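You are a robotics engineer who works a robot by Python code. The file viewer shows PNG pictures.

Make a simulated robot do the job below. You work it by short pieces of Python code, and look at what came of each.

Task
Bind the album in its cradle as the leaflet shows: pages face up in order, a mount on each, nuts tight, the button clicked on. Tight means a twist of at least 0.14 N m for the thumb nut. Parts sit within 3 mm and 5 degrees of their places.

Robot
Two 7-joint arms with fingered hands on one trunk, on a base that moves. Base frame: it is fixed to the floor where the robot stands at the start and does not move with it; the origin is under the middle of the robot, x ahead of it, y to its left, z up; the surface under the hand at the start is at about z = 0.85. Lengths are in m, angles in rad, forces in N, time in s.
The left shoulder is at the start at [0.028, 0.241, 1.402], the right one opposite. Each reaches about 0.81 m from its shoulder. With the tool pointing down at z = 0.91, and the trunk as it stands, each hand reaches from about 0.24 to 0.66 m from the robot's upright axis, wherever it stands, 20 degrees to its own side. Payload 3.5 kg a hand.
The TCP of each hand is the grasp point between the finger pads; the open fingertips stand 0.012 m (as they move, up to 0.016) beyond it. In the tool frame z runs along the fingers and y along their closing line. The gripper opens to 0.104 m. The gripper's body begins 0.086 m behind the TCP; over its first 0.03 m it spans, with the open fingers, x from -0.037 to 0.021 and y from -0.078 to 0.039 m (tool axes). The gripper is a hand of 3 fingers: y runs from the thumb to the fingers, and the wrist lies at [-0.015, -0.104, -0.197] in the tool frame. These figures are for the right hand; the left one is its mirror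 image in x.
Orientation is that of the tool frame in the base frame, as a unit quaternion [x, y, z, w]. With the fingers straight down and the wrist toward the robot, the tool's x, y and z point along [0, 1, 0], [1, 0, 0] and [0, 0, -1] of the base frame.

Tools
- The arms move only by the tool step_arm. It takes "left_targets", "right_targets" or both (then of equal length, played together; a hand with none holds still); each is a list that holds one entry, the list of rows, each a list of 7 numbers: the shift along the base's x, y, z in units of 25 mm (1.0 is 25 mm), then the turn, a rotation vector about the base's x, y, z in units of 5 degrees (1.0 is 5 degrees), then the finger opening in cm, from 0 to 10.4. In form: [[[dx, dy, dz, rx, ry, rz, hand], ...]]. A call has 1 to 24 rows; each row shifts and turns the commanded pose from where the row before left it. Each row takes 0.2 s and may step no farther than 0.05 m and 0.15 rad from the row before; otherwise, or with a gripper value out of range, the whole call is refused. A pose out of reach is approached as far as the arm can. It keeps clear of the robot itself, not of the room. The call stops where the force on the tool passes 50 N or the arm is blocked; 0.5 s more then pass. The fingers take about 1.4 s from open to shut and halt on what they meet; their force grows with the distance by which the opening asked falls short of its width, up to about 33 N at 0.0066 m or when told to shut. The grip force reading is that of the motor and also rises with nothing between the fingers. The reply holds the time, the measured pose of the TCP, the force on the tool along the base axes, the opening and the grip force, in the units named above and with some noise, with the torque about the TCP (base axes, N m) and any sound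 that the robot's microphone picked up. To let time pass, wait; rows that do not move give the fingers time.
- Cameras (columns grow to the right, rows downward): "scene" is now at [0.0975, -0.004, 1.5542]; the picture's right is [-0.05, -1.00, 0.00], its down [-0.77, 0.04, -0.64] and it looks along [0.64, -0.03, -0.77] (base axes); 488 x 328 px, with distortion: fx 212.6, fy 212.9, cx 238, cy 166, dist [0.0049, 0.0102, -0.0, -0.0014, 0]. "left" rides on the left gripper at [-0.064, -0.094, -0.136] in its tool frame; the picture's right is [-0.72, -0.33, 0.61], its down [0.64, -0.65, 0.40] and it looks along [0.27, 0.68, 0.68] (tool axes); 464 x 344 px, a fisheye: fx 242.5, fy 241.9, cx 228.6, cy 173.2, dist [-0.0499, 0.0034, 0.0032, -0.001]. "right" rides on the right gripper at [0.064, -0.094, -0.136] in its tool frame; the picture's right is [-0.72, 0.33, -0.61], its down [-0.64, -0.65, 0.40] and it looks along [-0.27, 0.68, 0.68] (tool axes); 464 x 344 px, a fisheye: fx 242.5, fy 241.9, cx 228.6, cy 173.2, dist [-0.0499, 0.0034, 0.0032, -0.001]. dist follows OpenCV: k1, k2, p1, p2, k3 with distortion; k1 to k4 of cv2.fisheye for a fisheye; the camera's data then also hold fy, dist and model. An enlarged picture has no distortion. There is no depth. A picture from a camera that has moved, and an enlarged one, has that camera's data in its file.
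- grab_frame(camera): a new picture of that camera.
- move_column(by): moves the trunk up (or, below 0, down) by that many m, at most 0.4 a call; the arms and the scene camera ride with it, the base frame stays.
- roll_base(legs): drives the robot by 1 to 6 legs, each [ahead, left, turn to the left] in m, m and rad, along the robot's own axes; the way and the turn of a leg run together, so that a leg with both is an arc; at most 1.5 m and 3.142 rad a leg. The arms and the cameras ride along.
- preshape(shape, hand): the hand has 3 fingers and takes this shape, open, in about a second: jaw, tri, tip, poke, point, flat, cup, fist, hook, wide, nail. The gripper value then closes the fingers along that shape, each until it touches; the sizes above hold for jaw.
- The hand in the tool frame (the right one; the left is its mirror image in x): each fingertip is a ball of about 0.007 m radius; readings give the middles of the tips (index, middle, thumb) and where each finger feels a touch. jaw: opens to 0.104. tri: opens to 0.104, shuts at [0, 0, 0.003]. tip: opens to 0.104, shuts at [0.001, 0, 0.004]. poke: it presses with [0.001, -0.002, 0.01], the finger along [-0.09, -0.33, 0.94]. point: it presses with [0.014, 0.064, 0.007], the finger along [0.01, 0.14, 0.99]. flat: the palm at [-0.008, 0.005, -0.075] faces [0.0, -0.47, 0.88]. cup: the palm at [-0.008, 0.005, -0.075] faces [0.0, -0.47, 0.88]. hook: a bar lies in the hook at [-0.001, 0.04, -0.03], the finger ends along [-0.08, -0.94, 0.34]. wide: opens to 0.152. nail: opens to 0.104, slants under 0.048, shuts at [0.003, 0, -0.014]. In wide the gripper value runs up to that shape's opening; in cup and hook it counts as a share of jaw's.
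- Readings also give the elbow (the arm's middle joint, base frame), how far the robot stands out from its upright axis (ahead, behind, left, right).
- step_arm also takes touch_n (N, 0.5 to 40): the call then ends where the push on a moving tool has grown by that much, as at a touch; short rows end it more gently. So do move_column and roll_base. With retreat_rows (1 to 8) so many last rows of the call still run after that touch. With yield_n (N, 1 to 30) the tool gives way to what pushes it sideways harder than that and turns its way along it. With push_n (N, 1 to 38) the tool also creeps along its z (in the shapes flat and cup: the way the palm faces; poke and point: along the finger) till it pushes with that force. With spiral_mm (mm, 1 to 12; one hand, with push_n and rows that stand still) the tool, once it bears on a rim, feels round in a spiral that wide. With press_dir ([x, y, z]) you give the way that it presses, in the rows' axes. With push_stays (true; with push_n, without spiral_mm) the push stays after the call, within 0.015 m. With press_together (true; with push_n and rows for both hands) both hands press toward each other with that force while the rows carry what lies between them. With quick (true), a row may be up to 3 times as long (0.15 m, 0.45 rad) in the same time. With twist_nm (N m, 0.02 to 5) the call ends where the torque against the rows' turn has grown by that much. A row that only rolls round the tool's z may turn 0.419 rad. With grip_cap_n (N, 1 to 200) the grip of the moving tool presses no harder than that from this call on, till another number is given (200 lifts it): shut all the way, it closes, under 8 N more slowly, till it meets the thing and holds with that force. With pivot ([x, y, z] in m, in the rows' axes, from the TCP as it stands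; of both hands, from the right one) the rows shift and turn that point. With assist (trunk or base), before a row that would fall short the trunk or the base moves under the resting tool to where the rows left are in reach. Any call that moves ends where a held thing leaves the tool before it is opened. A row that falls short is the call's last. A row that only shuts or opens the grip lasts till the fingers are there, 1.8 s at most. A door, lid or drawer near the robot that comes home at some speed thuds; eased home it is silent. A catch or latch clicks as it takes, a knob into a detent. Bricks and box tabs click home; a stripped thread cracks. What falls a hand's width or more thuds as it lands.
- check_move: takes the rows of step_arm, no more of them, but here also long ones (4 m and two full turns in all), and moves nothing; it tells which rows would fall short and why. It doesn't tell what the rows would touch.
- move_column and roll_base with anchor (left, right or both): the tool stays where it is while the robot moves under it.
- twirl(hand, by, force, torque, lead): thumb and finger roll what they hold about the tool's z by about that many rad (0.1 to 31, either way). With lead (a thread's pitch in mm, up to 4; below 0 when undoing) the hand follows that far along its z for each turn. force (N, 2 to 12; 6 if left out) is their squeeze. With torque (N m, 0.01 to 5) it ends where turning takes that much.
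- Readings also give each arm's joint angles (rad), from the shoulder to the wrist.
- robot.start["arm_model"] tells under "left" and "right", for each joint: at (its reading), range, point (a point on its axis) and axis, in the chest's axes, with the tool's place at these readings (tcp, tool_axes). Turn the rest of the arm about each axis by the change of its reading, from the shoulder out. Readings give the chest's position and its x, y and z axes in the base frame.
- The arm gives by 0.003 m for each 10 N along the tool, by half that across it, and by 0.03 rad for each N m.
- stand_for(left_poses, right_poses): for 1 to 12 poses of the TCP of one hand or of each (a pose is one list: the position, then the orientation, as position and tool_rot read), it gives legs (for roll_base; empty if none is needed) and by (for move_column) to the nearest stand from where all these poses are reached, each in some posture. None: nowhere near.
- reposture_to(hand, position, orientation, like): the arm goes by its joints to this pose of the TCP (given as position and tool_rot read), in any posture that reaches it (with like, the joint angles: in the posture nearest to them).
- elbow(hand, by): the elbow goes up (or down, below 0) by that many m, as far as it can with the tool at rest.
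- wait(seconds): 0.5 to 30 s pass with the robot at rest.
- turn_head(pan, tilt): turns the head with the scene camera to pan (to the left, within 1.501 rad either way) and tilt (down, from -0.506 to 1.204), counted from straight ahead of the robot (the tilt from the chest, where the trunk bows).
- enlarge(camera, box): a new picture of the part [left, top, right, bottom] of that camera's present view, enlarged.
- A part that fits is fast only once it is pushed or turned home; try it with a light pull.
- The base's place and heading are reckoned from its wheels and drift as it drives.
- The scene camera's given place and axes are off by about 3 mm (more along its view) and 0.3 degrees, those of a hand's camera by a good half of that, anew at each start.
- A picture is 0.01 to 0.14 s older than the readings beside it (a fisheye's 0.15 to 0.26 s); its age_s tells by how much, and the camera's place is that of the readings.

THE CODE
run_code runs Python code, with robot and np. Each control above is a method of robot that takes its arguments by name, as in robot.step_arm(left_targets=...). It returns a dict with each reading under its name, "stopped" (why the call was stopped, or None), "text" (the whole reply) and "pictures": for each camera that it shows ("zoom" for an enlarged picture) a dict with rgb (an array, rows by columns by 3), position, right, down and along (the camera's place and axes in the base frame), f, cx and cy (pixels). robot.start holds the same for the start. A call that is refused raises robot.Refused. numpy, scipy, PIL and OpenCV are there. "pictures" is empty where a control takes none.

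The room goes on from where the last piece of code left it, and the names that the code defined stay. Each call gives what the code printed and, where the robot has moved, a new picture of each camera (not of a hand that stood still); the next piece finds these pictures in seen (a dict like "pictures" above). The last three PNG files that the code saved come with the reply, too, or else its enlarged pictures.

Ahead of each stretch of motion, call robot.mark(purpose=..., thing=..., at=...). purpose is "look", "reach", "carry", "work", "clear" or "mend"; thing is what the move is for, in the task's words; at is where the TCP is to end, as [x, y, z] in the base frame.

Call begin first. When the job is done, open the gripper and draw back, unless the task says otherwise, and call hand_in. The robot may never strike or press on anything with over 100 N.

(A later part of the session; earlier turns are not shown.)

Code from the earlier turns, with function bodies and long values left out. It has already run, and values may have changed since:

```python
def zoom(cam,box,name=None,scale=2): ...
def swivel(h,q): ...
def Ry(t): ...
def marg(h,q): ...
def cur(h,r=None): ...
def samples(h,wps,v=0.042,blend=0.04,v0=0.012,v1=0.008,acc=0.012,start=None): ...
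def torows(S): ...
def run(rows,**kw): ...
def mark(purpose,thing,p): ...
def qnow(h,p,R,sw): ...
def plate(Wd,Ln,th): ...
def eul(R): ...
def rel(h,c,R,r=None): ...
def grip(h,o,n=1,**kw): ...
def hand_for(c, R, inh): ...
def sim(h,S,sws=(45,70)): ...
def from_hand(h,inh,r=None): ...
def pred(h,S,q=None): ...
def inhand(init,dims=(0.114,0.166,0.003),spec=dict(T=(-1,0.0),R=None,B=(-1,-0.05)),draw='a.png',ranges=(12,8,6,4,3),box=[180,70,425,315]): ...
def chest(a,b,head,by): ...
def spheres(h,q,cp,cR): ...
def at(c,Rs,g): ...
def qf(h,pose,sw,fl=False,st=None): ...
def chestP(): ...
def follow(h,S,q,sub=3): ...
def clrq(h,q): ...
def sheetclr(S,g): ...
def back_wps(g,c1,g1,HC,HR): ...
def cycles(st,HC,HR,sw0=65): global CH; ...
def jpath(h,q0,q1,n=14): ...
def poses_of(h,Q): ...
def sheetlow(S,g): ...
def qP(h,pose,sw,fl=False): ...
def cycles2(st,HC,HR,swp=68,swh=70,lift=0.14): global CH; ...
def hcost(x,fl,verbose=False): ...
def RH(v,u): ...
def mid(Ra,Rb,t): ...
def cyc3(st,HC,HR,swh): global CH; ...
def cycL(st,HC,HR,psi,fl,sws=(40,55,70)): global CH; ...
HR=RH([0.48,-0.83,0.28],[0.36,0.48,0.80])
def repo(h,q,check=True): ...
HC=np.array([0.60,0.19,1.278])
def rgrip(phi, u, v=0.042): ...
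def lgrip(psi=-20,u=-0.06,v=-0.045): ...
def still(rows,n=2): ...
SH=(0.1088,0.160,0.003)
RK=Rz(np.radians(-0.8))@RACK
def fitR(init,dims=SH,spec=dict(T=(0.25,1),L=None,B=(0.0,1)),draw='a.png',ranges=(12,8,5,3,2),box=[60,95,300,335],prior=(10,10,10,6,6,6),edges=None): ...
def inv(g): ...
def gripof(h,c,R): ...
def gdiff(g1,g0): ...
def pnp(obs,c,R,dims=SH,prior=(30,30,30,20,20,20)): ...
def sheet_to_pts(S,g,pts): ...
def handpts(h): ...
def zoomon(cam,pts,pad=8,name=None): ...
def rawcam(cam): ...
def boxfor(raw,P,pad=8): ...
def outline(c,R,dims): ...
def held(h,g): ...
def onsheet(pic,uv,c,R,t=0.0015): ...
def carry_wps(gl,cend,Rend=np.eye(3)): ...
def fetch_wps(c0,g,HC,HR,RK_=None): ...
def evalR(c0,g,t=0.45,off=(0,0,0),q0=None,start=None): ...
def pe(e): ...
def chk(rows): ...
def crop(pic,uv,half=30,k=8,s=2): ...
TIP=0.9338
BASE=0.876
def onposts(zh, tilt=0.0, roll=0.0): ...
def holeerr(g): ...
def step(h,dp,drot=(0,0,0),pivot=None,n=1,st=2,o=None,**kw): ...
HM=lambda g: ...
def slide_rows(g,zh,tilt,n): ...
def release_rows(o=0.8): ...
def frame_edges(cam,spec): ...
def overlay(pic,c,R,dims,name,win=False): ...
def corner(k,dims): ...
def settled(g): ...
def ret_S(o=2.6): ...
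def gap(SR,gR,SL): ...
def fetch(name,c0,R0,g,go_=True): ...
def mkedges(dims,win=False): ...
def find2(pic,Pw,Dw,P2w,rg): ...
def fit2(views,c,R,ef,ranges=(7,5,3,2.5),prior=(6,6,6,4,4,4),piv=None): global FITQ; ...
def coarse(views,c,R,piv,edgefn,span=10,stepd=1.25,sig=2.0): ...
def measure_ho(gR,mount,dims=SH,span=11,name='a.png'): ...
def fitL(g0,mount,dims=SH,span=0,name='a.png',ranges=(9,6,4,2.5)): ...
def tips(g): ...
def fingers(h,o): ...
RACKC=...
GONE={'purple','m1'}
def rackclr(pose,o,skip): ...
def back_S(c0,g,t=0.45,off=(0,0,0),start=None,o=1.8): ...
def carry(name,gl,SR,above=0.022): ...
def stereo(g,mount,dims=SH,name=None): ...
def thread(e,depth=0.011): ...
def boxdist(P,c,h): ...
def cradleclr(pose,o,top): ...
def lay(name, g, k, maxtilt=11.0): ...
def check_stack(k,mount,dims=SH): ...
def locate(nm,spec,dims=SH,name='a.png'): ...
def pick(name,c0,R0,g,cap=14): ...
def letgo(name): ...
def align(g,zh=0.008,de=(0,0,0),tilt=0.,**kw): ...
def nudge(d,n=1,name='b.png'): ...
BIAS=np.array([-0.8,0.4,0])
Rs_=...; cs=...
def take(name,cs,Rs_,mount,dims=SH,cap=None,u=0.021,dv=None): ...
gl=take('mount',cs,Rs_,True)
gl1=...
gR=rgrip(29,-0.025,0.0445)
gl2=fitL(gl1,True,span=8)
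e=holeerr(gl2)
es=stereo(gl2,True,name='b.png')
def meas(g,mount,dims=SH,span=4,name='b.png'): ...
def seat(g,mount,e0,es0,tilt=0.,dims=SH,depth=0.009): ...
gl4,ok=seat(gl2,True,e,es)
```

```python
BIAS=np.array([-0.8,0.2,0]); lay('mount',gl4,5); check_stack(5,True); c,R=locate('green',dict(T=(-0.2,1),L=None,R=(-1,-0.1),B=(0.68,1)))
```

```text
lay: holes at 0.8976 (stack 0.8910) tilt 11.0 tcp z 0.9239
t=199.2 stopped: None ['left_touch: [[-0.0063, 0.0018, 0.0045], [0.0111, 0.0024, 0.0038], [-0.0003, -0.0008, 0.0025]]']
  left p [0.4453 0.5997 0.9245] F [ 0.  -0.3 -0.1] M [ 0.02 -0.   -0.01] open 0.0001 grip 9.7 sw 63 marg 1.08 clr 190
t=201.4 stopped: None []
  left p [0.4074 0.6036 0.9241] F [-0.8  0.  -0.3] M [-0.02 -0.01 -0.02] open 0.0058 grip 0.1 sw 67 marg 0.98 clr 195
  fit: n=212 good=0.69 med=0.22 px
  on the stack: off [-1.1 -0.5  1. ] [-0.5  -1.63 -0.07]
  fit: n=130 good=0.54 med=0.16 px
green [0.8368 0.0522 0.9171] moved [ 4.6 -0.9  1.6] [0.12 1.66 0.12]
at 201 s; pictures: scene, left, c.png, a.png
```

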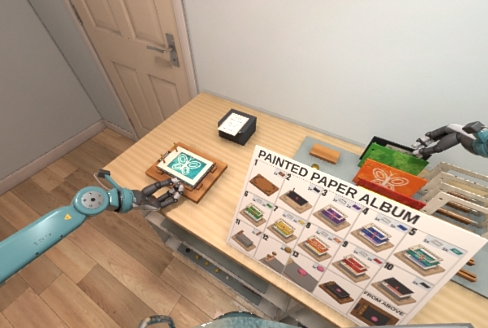

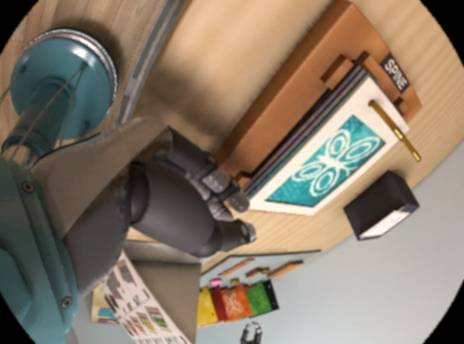

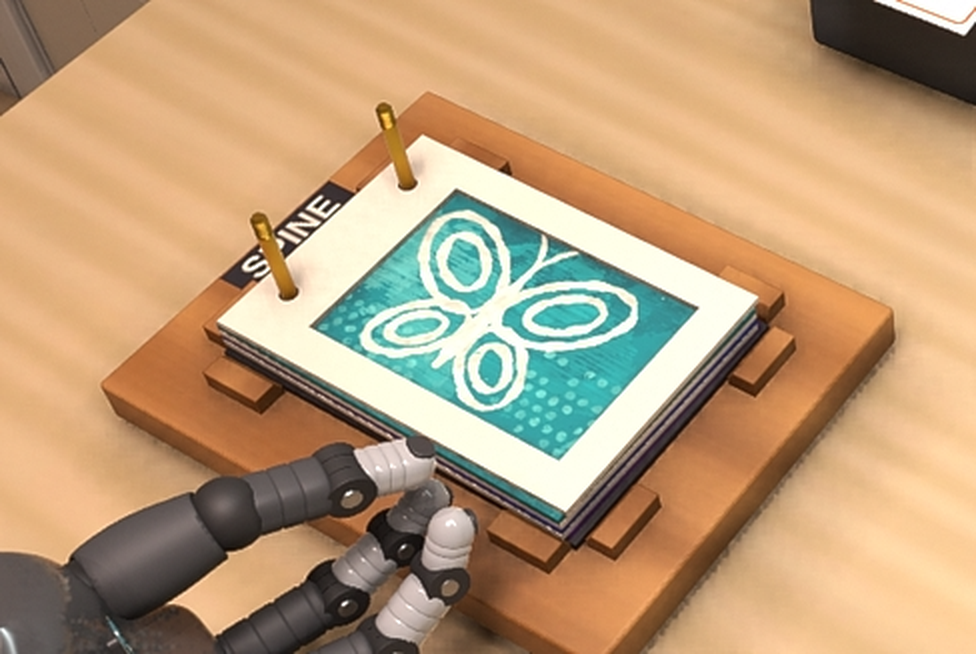

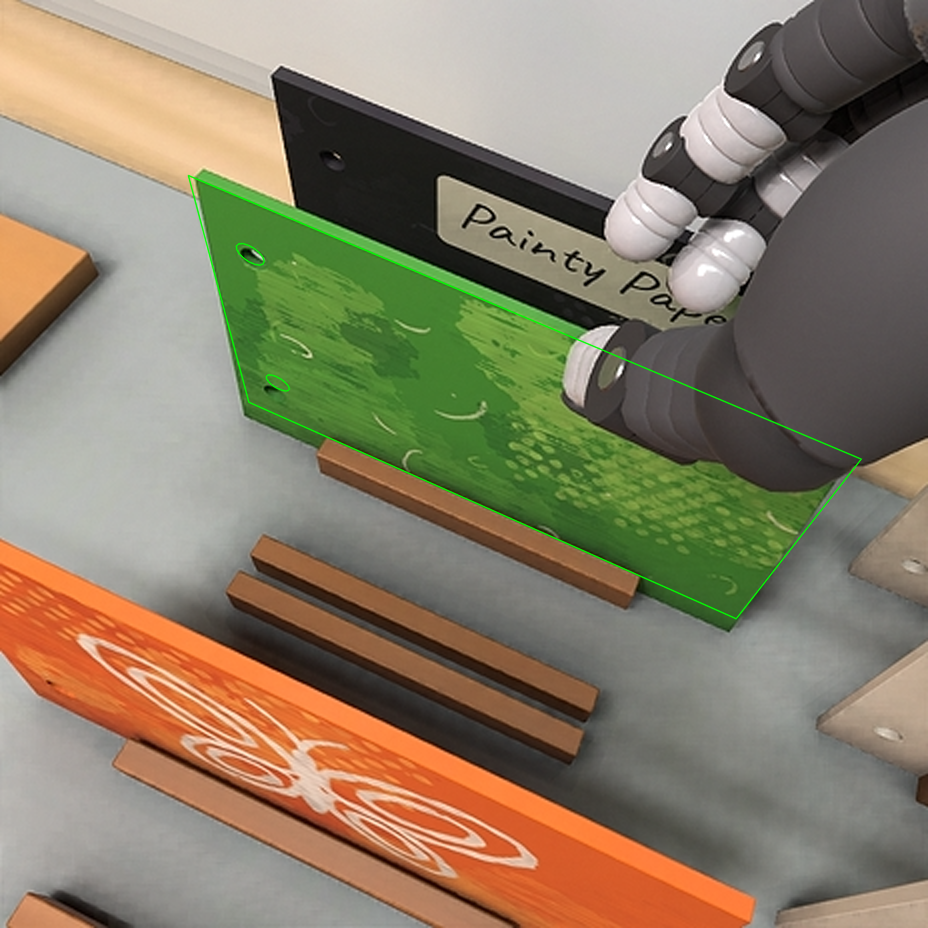

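```python
c,R=locate('green',dict(T=(-0.1,1),L=None,R=(-1,0.2),B=(0.78,1)))
```

```text
fit: n=126 good=0.51 med=0.30 px
green [0.8368 0.0523 0.9171] moved [ 4.6 -0.8  1.6] [-0.02  1.62  0.05]
at 201 s; pictures: a.png
```

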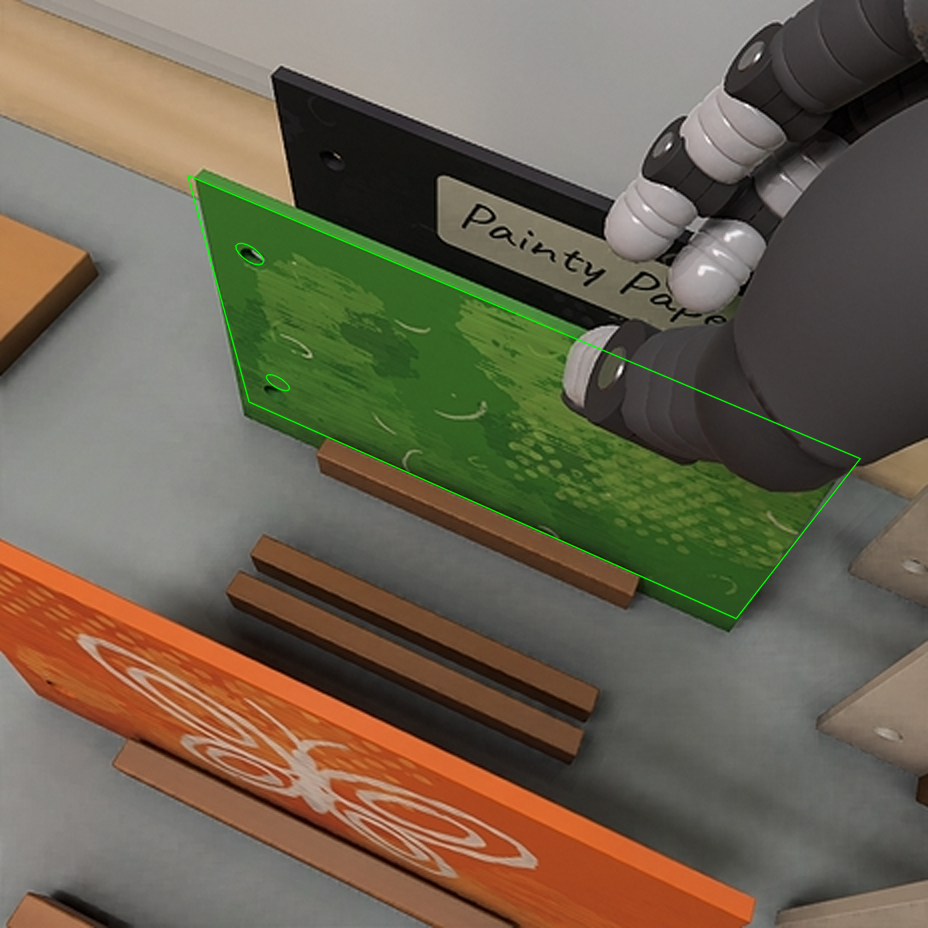

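```python
z=zoom('right',boxfor(rawcam('right'),outline(RACKC['green'],RK,SH),14))
c,R=pnp([(z,{'TL':(195,180),'BL':(244,415),'BR':(730,631)})],RACKC['green'],RK,prior=(1.5,3,3,0.7,0.7,0.7))
c,R=fit2([(z,dict(T=(-0.1,1),L=None,R=(-1,0.2),B=(0.78,1)))],c,R,mkedges(SH),ranges=(3,2),prior=(1.5,3,3,0.7,0.7,0.7)); overlay(z,c,R,SH,'a.png',False); print(c,np.round((c-RACKC['green'])*1000,1),eul(R@RK.T))
```

```text
pnp res [-0.2  0.4 -0.1 -0.8  0.4  0.1]
  fit: n=155 good=0.96 med=0.14 px
[0.8364 0.0526 0.9137] [ 4.2 -0.5 -1.8] [-0.05  4.35  0.2 ]
at 201 s; pictures: a.png
```

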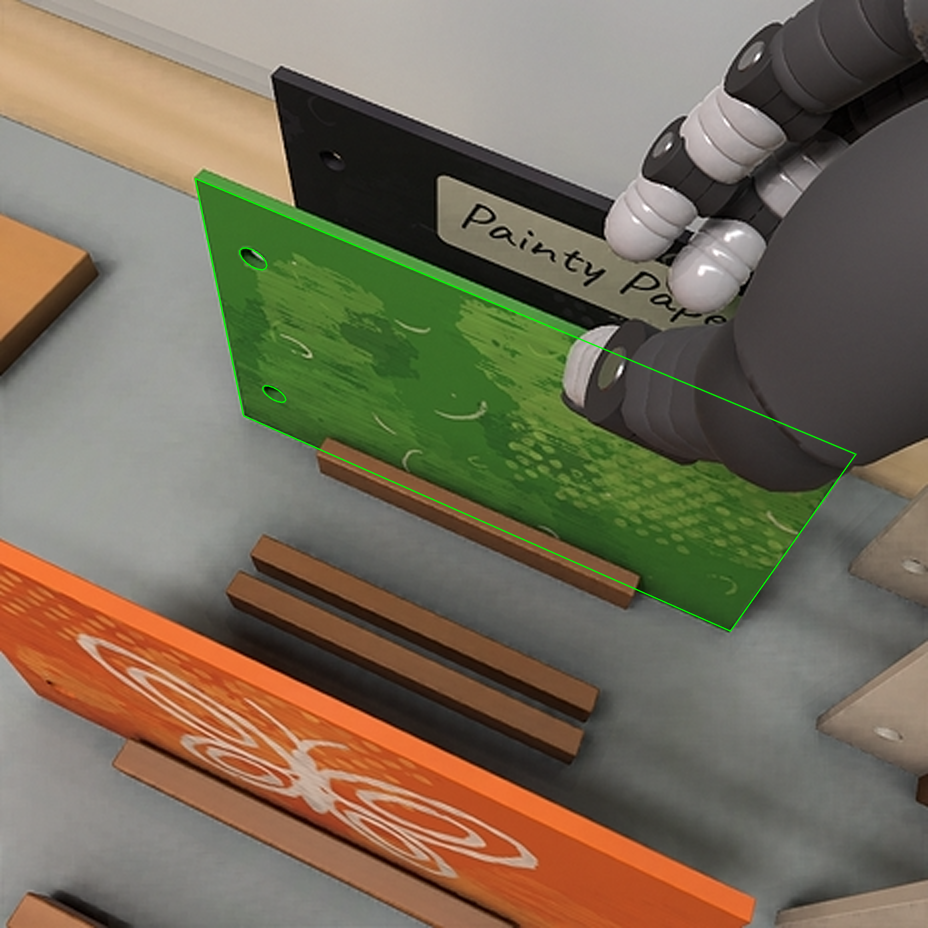

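```python
cG,RG=c,R; CV=(0.113,0.164,0.004); print(RACKC['cover'],RACKC['green'])
z1=zoom('right',[120,150,270,260]); overlay(z1,RACKC['cover'],RK,CV,'a.png',False)
z2=zoom('scene',[350,125,440,185]); overlay(z2,RACKC['cover'],RK,CV,'b.png',False); overlay(z2,cG,RG,SH,'c.png',False)
```

```text
[0.8724 0.0525 0.9155] [0.8322 0.0531 0.9155]
at 201 s; pictures: a.png, b.png, c.png
```

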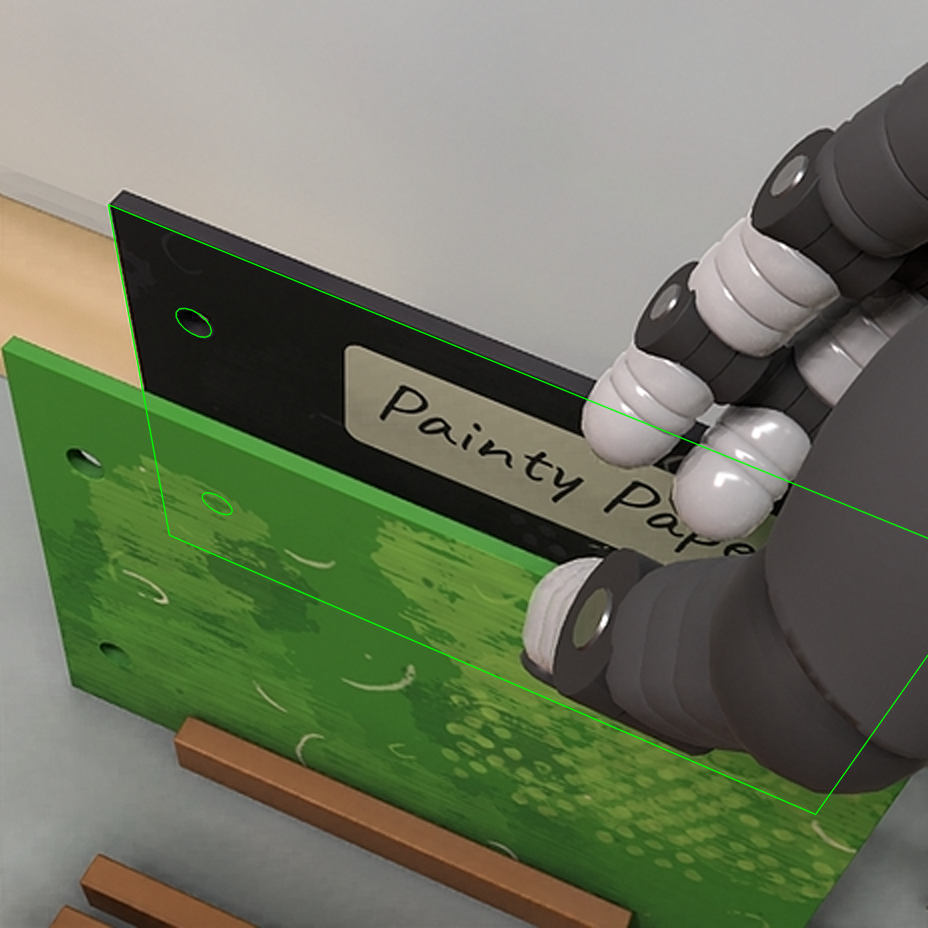

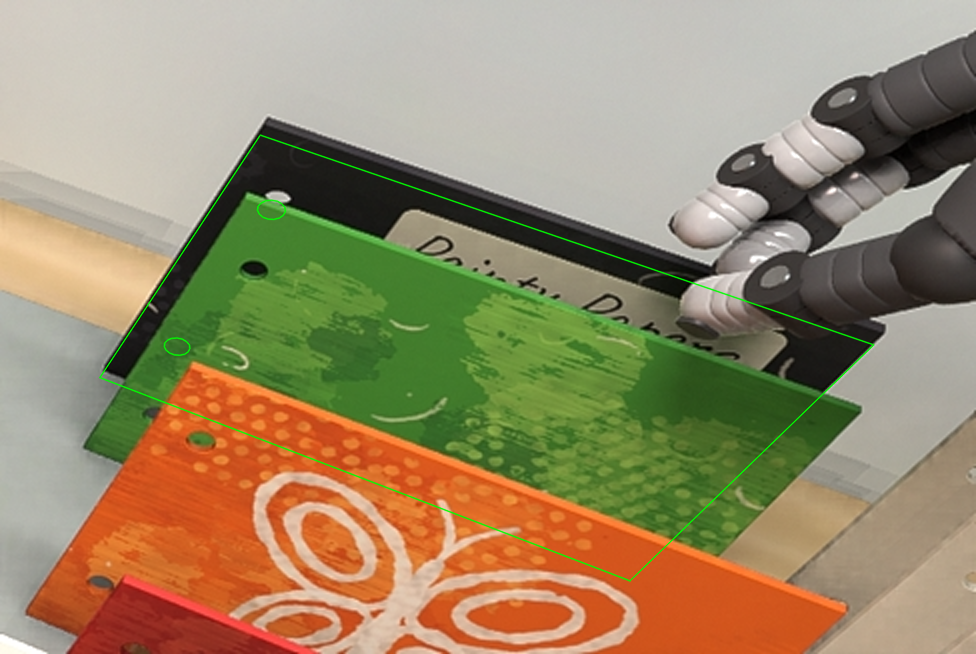

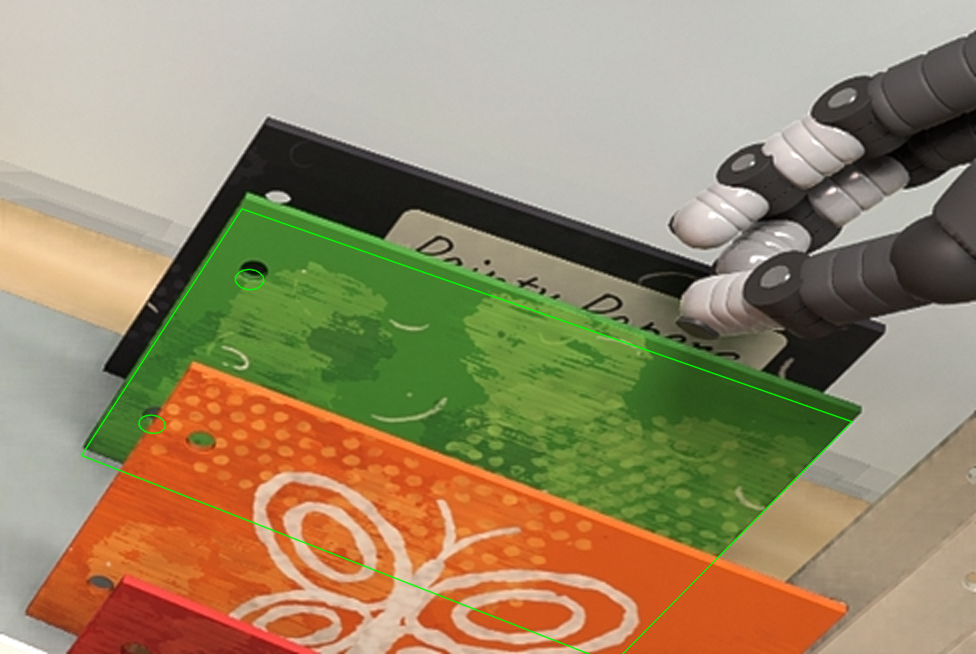

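```python
def sheetd(pose,o,c,R,dims,sel=None):
    P,r=fingers('right',o); P=pose[0]+P@pose[1].T; d=np.abs((P-c)@R)-np.array(dims)/2
    return np.linalg.norm(np.clip(d,0,None),axis=1)-r
cV=RACKC['cover']+[0,0,0.0005]
def tilted(c0,g,tl,da):
    p,R=at(c0,RK,g); return p+[da,0,0],Ry(np.radians(-tl))@R
c0=np.array([RACKC['green'][0],cG[1],0.9145])
for phi in (24,29):
 for tl in (0,4,7):
  for o,da in ((2.2,0.001),(1.5,0.0045),(2.8,-0.002)):
    g=rgrip(phi,-0.025,0.0455); p,R=tilted(c0,g,tl,da); out=[]
    for dz in (0,0.005,0.01,0.015,0.02):
        d1=sheetd((p+[0,0,dz],R),o,cG,RG,SH); out.append((d1[:18].min(),d1[18:].min(),sheetd((p+[0,0,dz],R),o,cV,RK,CV).min()))
    print(phi,tl,o,da,'far/thumb/cover',np.round(np.min(out,0)*1000,1))
```

```text
24 0 2.2 0.001 far/thumb/cover [ 2.1 17.3 -1.5]
24 0 1.5 0.0045 far/thumb/cover [ 2.1 10.3 -2.2]
24 0 2.8 -0.002 far/thumb/cover [ 2.1 23.3 -0.9]
24 4 2.2 0.001 far/thumb/cover [ 2.2 17.  -0.2]
24 4 1.5 0.0045 far/thumb/cover [ 2.2 10.  -0.9]
24 4 2.8 -0.002 far/thumb/cover [ 2.2 22.9  0.4]
24 7 2.2 0.001 far/thumb/cover [ 2.3 16.7  1. ]
24 7 1.5 0.0045 far/thumb/cover [2.2 9.7 0.2]
24 7 2.8 -0.002 far/thumb/cover [ 2.3 22.6  1.7]
29 0 2.2 0.001 far/thumb/cover [ 2.1 17.3 -2.1]
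29 0 1.5 0.0045 far/thumb/cover [ 2.1 10.3 -2.5]
29 0 2.8 -0.002 far/thumb/cover [ 2.1 23.3 -1.6]
29 4 2.2 0.001 far/thumb/cover [ 2.2 17.  -0.8]
29 4 1.5 0.0045 far/thumb/cover [ 2.2 10.  -1.5]
29 4 2.8 -0.002 far/thumb/cover [ 2.2 22.9 -0.1]
29 7 2.2 0.001 far/thumb/cover [ 2.2 16.7  0.2]
29 7 1.5 0.0045 far/thumb/cover [ 2.3  9.7 -0.6]
29 7 2.8 -0.002 far/thumb/cover [ 2.2 22.6  0.9]
at 201 s; pictures: none, as the robot has not moved
```

```python
gR=rgrip(28,-0.025,0.0455); pg,Rg=tilted(c0,gR,7,-0.002); o=2.8
S=samples('right',[(pg+[0,0,0.022],Rg,o),(pg,Rg,o)],v=0.018,v0=0.008,v1=0.005,acc=0.007,blend=0.01); Q=pred('right',S)
print([ (np.round(1000*sheetd((s[0],s[1].as_matrix()),s[2],cG,RG,SH).min(),1),np.round(1000*sheetd((s[0],s[1].as_matrix()),s[2],cV,RK,CV).min(),1),round(s[2],1)) for s in S])
gs=settled(gR); w=fetch_wps(pg-RK@gR[0],gs,HC,HR,RK); w[0]=(pg+[0,0,0.135],Rg)
S3=samples('right',w,blend=0.04,v0=0.008,start=(pg,Rg)); Q3=follow('right',S3,Q[-1],2)
print(min(marg('right',q) for q in Q3),min(clrq('right',q) for q in Q3),swivel('right',Q3[-1]),Q3[:,1].max())
```

```text
right rows 6 sw [69, 70, 71, 71, 71, 71] 71 marg 1.19 clr 75 end [ 0.25  1.07 -0.22  1.28  1.17 -0.54  0.55] err 0.0001
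[(np.float64(21.6), np.float64(26.6), np.float64(1.5)), (np.float64(19.0), np.float64(24.0), np.float64(1.7)), (np.float64(14.5), np.float64(19.4), np.float64(2.1)), (np.float64(9.8), np.float64(14.5), np.float64(2.6)), (np.float64(3.6), np.float64(7.3), np.float64(2.8)), (np.float64(2.2), np.float64(3.2), np.float64(2.8)), (np.float64(2.2), np.float64(1.0), np.float64(2.8))]
0.3327807135452594 0.07726974078177369 41.18119177579201 1.4148712322368235
at 201 s; pictures: none, as the robot has not moved
```

```python
mark('reach','green page',pg); rows=[r_[:6]+[2.8] for r_ in torows(S)]
r=run({'right':rows},touch_n=3); print(np.round((cur('right')[0]-pg)*1000,1))
if not r['stopped']: r=grip('right',0.0,grip_cap_n=14)
zoom('right',[100,150,290,310],'a.png');
```

```text
t=203.6 stopped: None []
  right p [0.8296 0.0252 0.9646] F [-1.   0.6  0.3] M [0.03 0.03 0.01] open 0.0261 grip 0.2 sw 71 marg 1.22 clr 75
[-0.2 -0.5  1.1]
t=205.2 stopped: None ['right_touch: [[0.006, 0.0, 0.0036], [-0.0114, 0.0004, 0.0022], [0.0001, -0.0028, 0.0032]]']
  right p [0.8295 0.0252 0.9643] F [-0.7  0.   0.5] M [ 0.04  0.01 -0.03] open 0.0003 grip 13.9 sw 71 marg 1.22 clr 75
at 205 s; pictures: scene, right, a.png
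```

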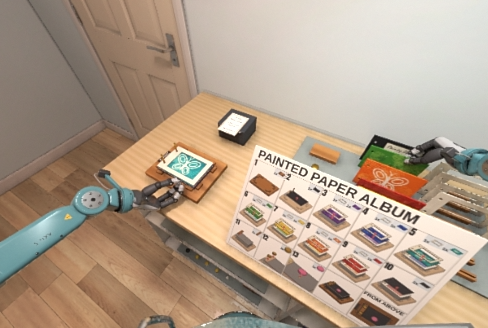

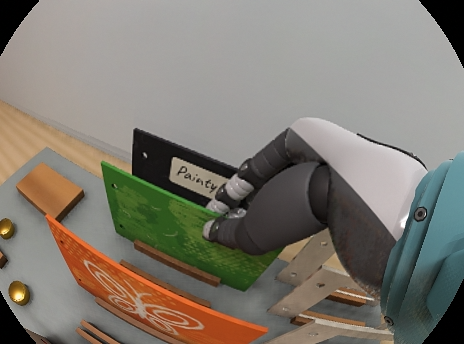

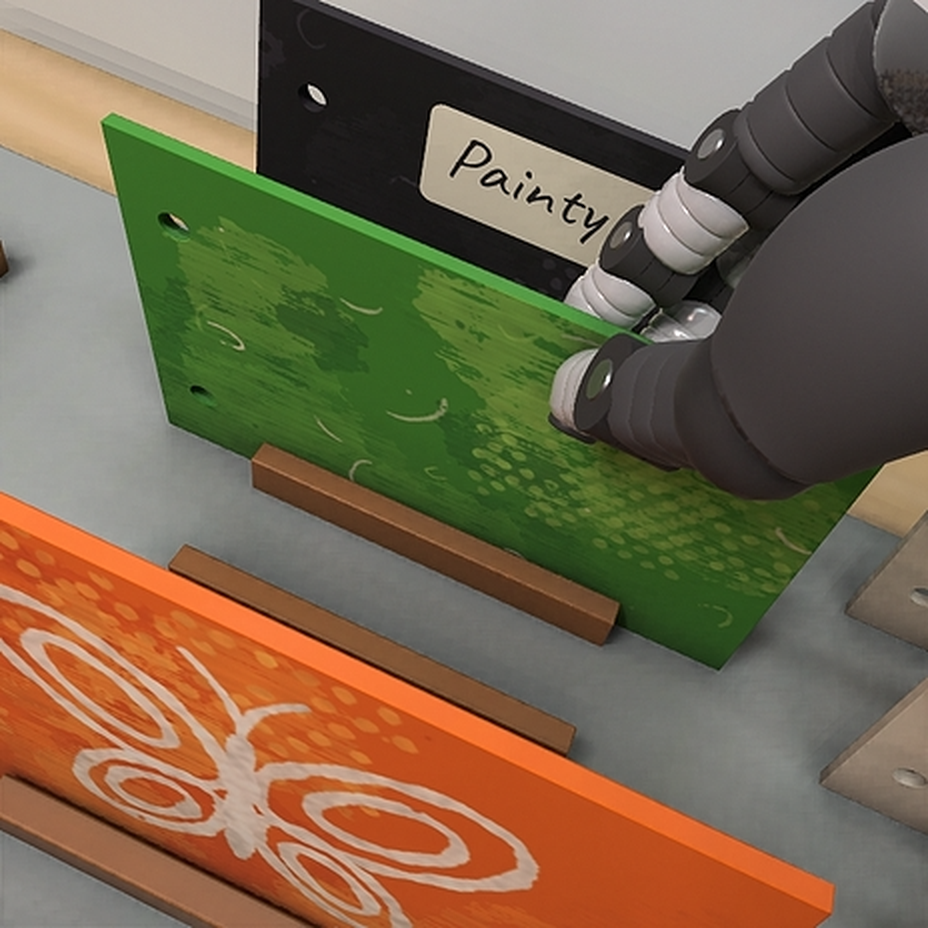

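```python
GONE.add('green'); ok=fetch('green page',c0,RK,gR); print(ok)
if ok: cs,Rs_=measure_ho(gR,False)
```

```text
right rows 18 sw [71, 73, 74, 75, 64, 55, 48, 43, 41] 41 marg 0.33 clr 78 end [-0.17  0.85  0.75  2.18  1.72 -1.08  1.66] err 0.0000
left rows 18 sw [68, 70, 67, 63, 60, 58, 57, 58, 60] 60 marg 0.47 clr 54 end [ 1.13  0.18 -1.18  1.81 -2.28  0.72 -0.85] err 0.0000
  sheet-leaflet 0.090 sheet-left 0.043
['every row is in reach']
t=209.4 stopped: None ['right_touch: [[0.0062, -0.0004, 0.0041], [-0.0113, 0.0001, 0.0028], [0.0002, -0.0031, 0.0034]]']
  left p [0.5379 0.2485 1.2176] F [0.4 0.7 0.1] M [-0.    0.01  0.  ] open 0.0242 grip 0.0 sw 60 marg 0.56 clr 60
  right p [0.6138 0.1361 1.2684] F [ 0.4  0.8 -0.5] M [-0.02  0.01 -0.02] open 0.0 grip 13.9 sw 41 marg 0.33 clr 100
True
  coarse [-1.   -2.25 -3.5 ] score 3.47 (median 1.51)
  fit: n=160 good=1.00 med=0.04 px
  at hand-over [-1.7  3.7 -1.2] [ 0.36 -0.92  0.18]
  grip at [ 50.3 -32.4  -0.2] moved [ 1.3 -5.5 -0.2] hand turned about (v,u,n) [-3.62 -1.91 -1.04]
at 209 s; pictures: scene, right, left, a.png
```

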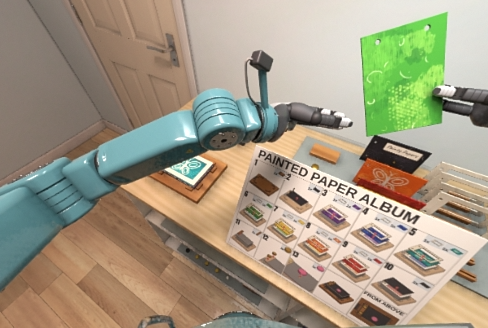

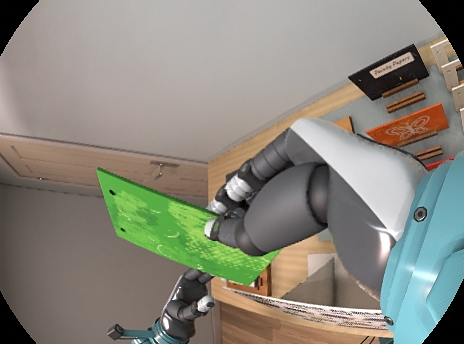

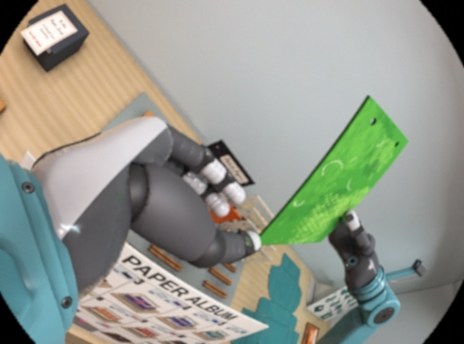

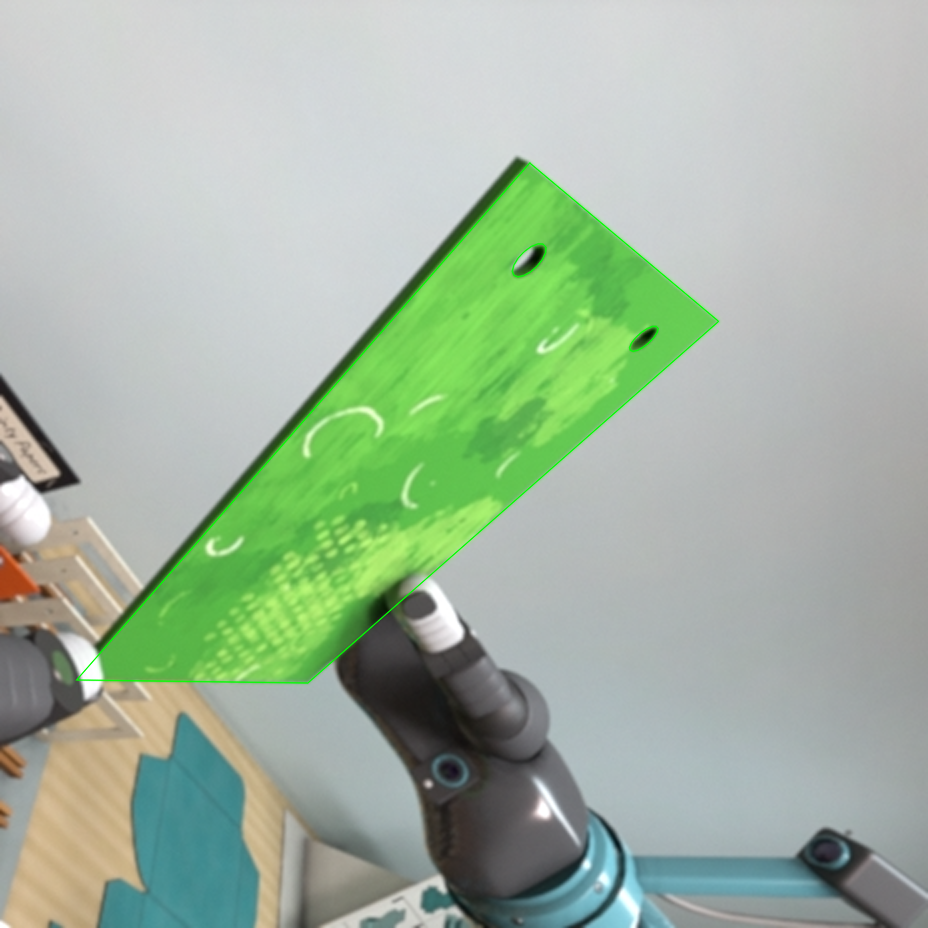

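```python
gl=take('green page',cs,Rs_,False); letgo('green page'); gl1=fitL(gl,False,span=9); gl1=fitL(gl1,False); tips(gl1)
def after(g,e1):
    pr,Rr=at(HC,HR,g); st=(pr-Rr[:,2]*0.03+[0,0,0.004],Rr); return follow('right',samples('right',[st],start=(pr,Rr)),e1['q'])[-1],st
for phi in (15,20,28):
    g=rgrip(phi,-0.03,0.0468); e1=evalR(RACKC['m4'],g,0.45,(0,0,0)); print(phi,pe(e1),rackclr(at(RACKC['m4'],RK,g),1.8,'m4')); q,st=after(g,e1)
    for ph2,u2 in [(35,-0.066),(43,-0.066)]:
        g2=rgrip(ph2,u2,0.0445); print('    ',ph2,pe(evalR(RACKC['yellow'],g2,0.45,(0,0,0),q0=q,start=st)),rackclr(at(RACKC['yellow'],RK,g2),1.5,'yellow'))
```

```text
left rows 5 sw [60, 60, 59, 59, 59] 59 marg 0.43 clr 61 end [ 1.13  0.03 -1.21  1.69 -2.36  0.71 -0.82] err 0.0000
t=210.9 stopped: None ['right_touch: [[0.0054, 0.0002, 0.0037], [-0.0113, -0.0003, 0.0027], [0.001, -0.0035, 0.0022]]']
  left p [0.5589 0.2065 1.2188] F [ 0.1 -0.1 -0.3] M [-0.    0.05  0.  ] open 0.0206 grip 0.1 sw 59 marg 0.44 clr 67
  off target mm (v,u,n) [-1.8 -0.3 -0.9]
t=212.3 stopped: None ['left_touch: [[-0.0059, -0.0025, 0.0042], [0.0109, -0.0022, 0.0034], [-0.0001, -0.0048, 0.0031]]', 'right_touch: [[0.0051, 0.0005, 0.0032], [-0.0106, 0.0012, 0.0022], [0.0, -0.0033, 0.0041]]']
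  left p [0.5591 0.2064 1.2188] F [-0.   0.3  0.5] M [-0.04  0.02  0.01] open 0.0002 grip 14.4 sw 59 marg 0.44 clr 67
t=214.4 stopped: None ['left_touch: [[-0.0046, 0.0001, 0.0041], [0.0111, -0.0003, 0.0027], [-0.0002, -0.0027, 0.0023]]']
  right p [0.6206 0.1074 1.27  ] F [-1.  -0.5 -0.9] M [-0.01 -0.   -0.01] open 0.02 grip 0.0 sw 38 marg 0.39 clr 112
  coarse [-6.4286 -2.5714  0.    ] score 3.69 (median 1.53)
  fit: n=160 good=0.94 med=0.07 px
  grip at [-48.6 -53.2   0.8] moved [-1.9  4.5  0.8] hand turned about (v,u,n) [ 5.08  1.89 -2.04]
  fit: n=160 good=0.95 med=0.06 px
  grip at [-48.7 -53.1   0.9] moved [-0.1  0.1  0.1] hand turned about (v,u,n) [-0.05  0.03 -0.05]
  tips in sheet axes (mm) [[-42.1, -49.5, -4.4], [-49.8, -64.0, -4.6], [-45.5, -55.3, 8.5]]
15 marg 0.40 clr 117 sheet 89 sw pick 55 ho 52 j2max 1.23 elbow>1.46 rows (16, 17) [('m5', np.float64(7.7)), ('m6', np.float64(45.0))]
     35 marg 0.33 clr 17 sheet 82 sw pick 52 ho 39 j2max 1.07 elbow>1.94 rows (13, 17) [('red', np.float64(4.5)), ('m4', np.float64(55.1))]
     43 marg 0.29 clr 25 sheet 82 sw pick 47 ho 35 j2max 1.07 elbow>1.90 rows (12, 17) [('red', np.float64(5.1)), ('m4', np.float64(53.8))]
20 marg 0.42 clr 117 sheet 89 sw pick 52 ho 48 j2max 1.18 elbow>1.40 rows (15, 17) [('m5', np.float64(7.1)), ('m6', np.float64(44.2))]
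     35 marg 0.33 clr 17 sheet 82 sw pick 51 ho 37 j2max 0.99 elbow>1.98 rows (13, 17) [('red', np.float64(4.5)), ('m4', np.float64(55.1))]
     43 marg 0.29 clr 25 sheet 82 sw pick 46 ho 34 j2max 0.98 elbow>1.90 rows (12, 17) [('red', np.float64(5.1)), ('m4', np.float64(53.8))]
28 marg 0.40 clr 99 sheet 89 sw pick 47 ho 42 j2max 1.11 elbow>1.28 rows (15, 17) [('m5', np.float64(5.9)), ('m6', np.float64(42.9))]
     35 marg 0.33 clr 17 sheet 82 sw pick 50 ho 36 j2max 0.90 elbow>1.99 rows (13, 17) [('red', np.float64(4.5)), ('m4', np.float64(55.1))]
     43 marg 0.29 clr 25 sheet 82 sw pick 45 ho 33 j2max 0.86 elbow>1.90 rows (13, 17) [('red', np.float64(5.1)), ('m4', np.float64(53.8))]
at 214 s; pictures: scene, right, left, a.png
```

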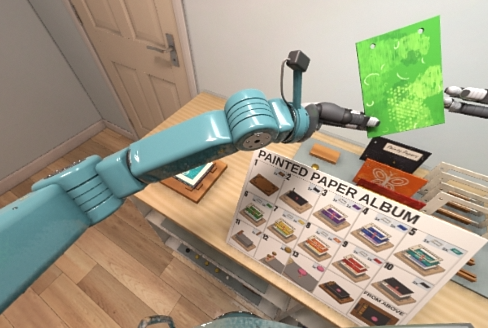

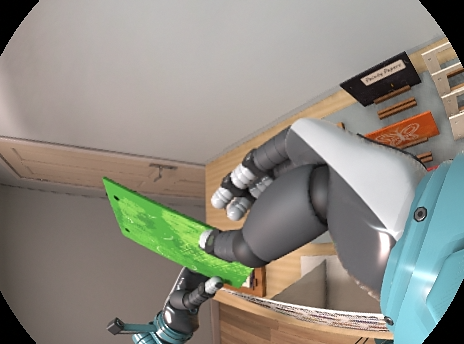

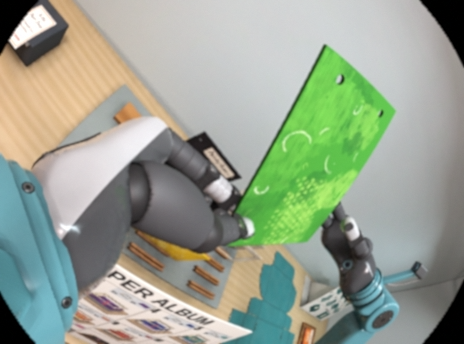

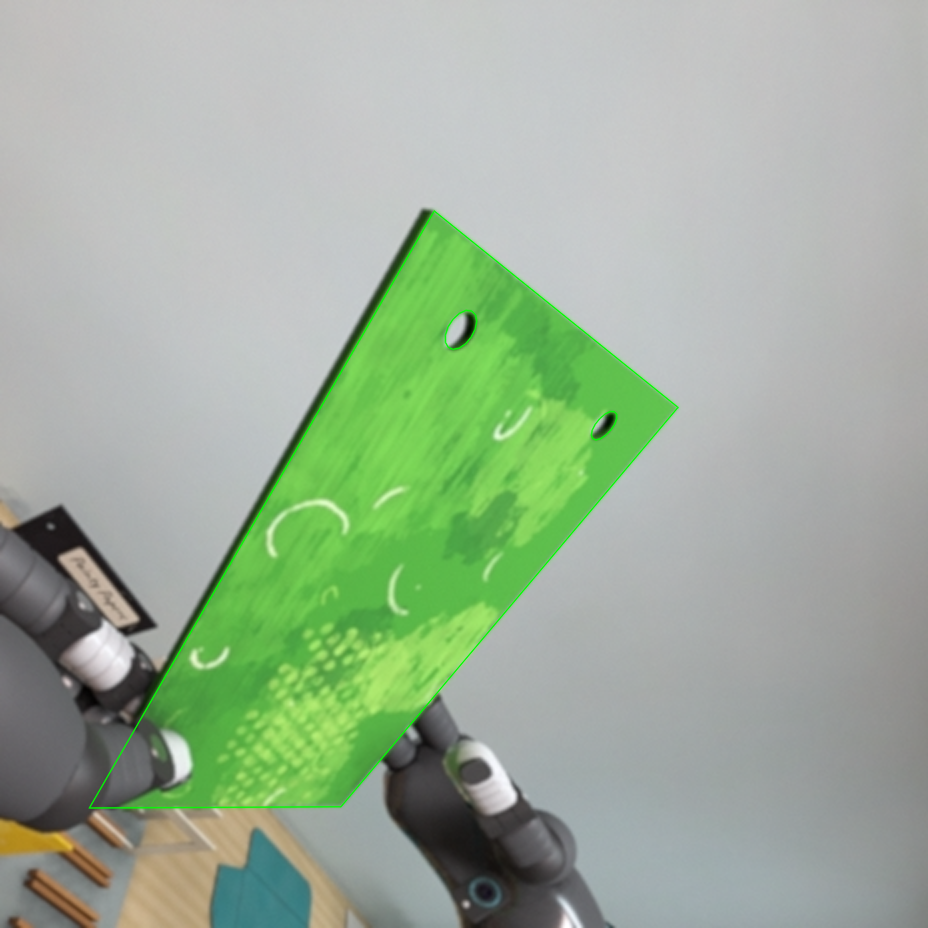

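```python
gR=rgrip(20,-0.03,0.0468)
carry('green page',gl1,back_S(RACKC['m4'],gR,0.45,(0,0,0),o=1.8),0.026)
gl2,em,e,es=meas(gl1,False,span=9)
```

```text
left rows 17 sw [58, 57, 56, 56, 58, 60, 63, 65, 65] 65 marg 0.46 clr 57 end [ 0.58  0.76 -0.86  1.63 -1.91  0.67 -0.56] err 0.0001
right rows 15 sw [39, 39, 39, 40, 40, 41, 41, 42, 44, 46, 47, 49, 50, 51, 51] 51 marg 0.42 clr 117 end [-0.38  0.89  0.85  1.47  1.22 -1.1   0.1 ] err 0.0001
['every row is in reach']
t=218.5 stopped: None ['left_touch: [[-0.005, 0.0015, 0.0041], [0.0099, -0.0016, 0.0027], [0.0017, -0.003, 0.0034]]']
  left p [0.4475 0.6019 0.96  ] F [-0.  -0.2  0.1] M [-0.02  0.07 -0.01] open 0.0002 grip 14.1 sw 65 marg 0.87 clr 195
  right p [ 0.7266 -0.1646  1.0028] F [-0.9  0.5 -0.4] M [ 0.01  0.02 -0.05] open 0.0183 grip 0.0 sw 51 marg 0.77 clr 162
  coarse [-1.2857 -1.2857  0.    ] score 4.07 (median 1.80)
  fit: n=159 good=0.81 med=0.12 px
  grip at [-48.8 -53.4  -0.5] moved [-0.1 -0.4 -1.3] hand turned about (v,u,n) [ 1.54  0.31 -0.09]
  fit: n=159 good=0.90 med=0.11 px
  grip at [-48.2 -53.2  -1.2] moved [ 0.6  0.3 -0.7] hand turned about (v,u,n) [-0.14 -0.3  -0.13]
holes minus tips (mm): near [ 0.  -0.7 24.2] far [ 0.  -0.4 24.7] tilt [-1.55 -0.44  0.17]
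  fit: n=159 good=0.86 med=0.20 px
stereo (mm): near [-0.5 -0.7 25.3] far [-0.  -0.1 25.5]
at 219 s; pictures: scene, right, left, b.png
```

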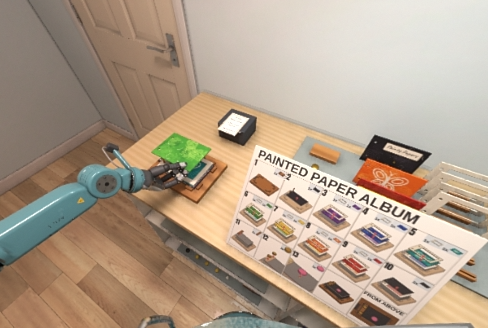

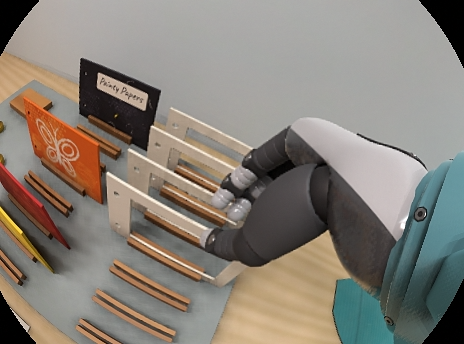

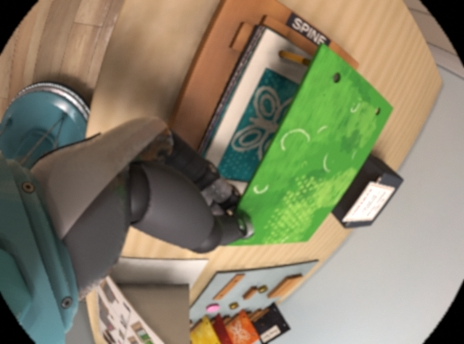

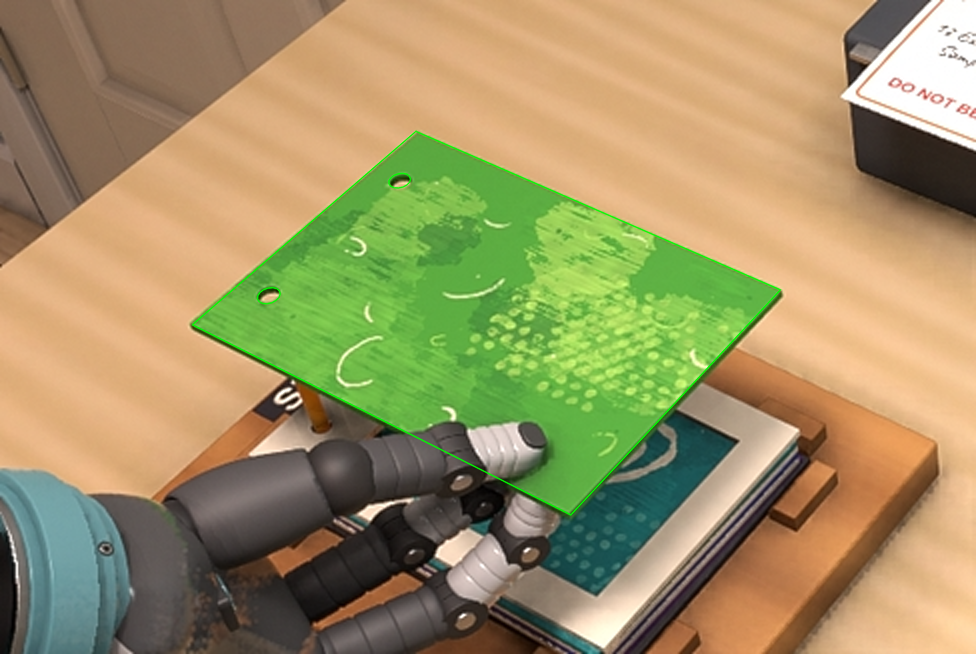

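```python
def need_tilt(g,k,depth=0.010,m=0.003):
    for t in np.arange(0,14,0.5):
        if cradleclr(at(*onposts(TIP-depth,t),g),0.,BASE+0.003*k)>m: return t
    return 14.
print([need_tilt(gl2,k) for k in range(6,15)])
gl4,ok=seat(gl2,False,e,es,tilt=max(2,need_tilt(gl2,6))); print(ok)
```

```text
[np.float64(1.0), np.float64(2.5), np.float64(4.0), np.float64(5.5), np.float64(7.5), np.float64(9.0), np.float64(10.5), np.float64(12.0), np.float64(13.5)]
t=219.6 stopped: None ['left_touch: [[-0.0051, 0.0016, 0.0045], [0.0112, -0.0015, 0.0033], [0.0008, -0.003, 0.0034]]']
  left p [0.4465 0.6029 0.9445] F [ 0.7 -0.8 -0.2] M [ 0.01  0.   -0.04] open 0.0002 grip 14.1 sw 65 marg 0.92 clr 197
  coarse [-0.5714  0.5714 -0.5714] score 4.21 (median 2.29)
  fit: n=159 good=0.89 med=0.11 px
  grip at [-47.7 -52.5  -0.8] moved [0.5 0.6 0.4] hand turned about (v,u,n) [-0.07 -0.36  0.03]
  fit: n=159 good=0.90 med=0.11 px
  grip at [-47.7 -52.5  -0.8] moved [-0.  0.  0.] hand turned about (v,u,n) [-0.01  0.02 -0.  ]
holes minus tips (mm): near [-1.8 -0.4  7.6] far [-1.8  0.   7.2] tilt [-1.8   0.35  0.27]
  fit: n=160 good=0.84 med=0.21 px
stereo (mm): near [-2.2 -0.4  8.2] far [-1.8  0.3  7.7]
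t=221.2 stopped: None ['left_touch: [[-0.0047, 0.0013, 0.0039], [0.0117, -0.0008, 0.003], [0.0009, -0.0028, 0.0031]]']
  left p [0.4463 0.604  0.9282] F [ 0.2 -0.7  0.2] M [ 0.03  0.01 -0.02] open 0.0002 grip 14.4 sw 65 marg 0.99 clr 198
  coarse [-0.5714  0.5714 -0.    ] score 4.19 (median 2.55)
  fit: n=159 good=0.93 med=0.10 px
  grip at [-47.4 -52.2   0.4] moved [0.3 0.4 1.1] hand turned about (v,u,n) [ 0.   -0.14 -0.17]
holes minus tips (mm): near [ -1.2   0.2 -10. ] far [ -1.2   0.  -10.5] tilt [-1.87  0.47 -0.26]
True
at 221 s; pictures: scene, left, b.png
```

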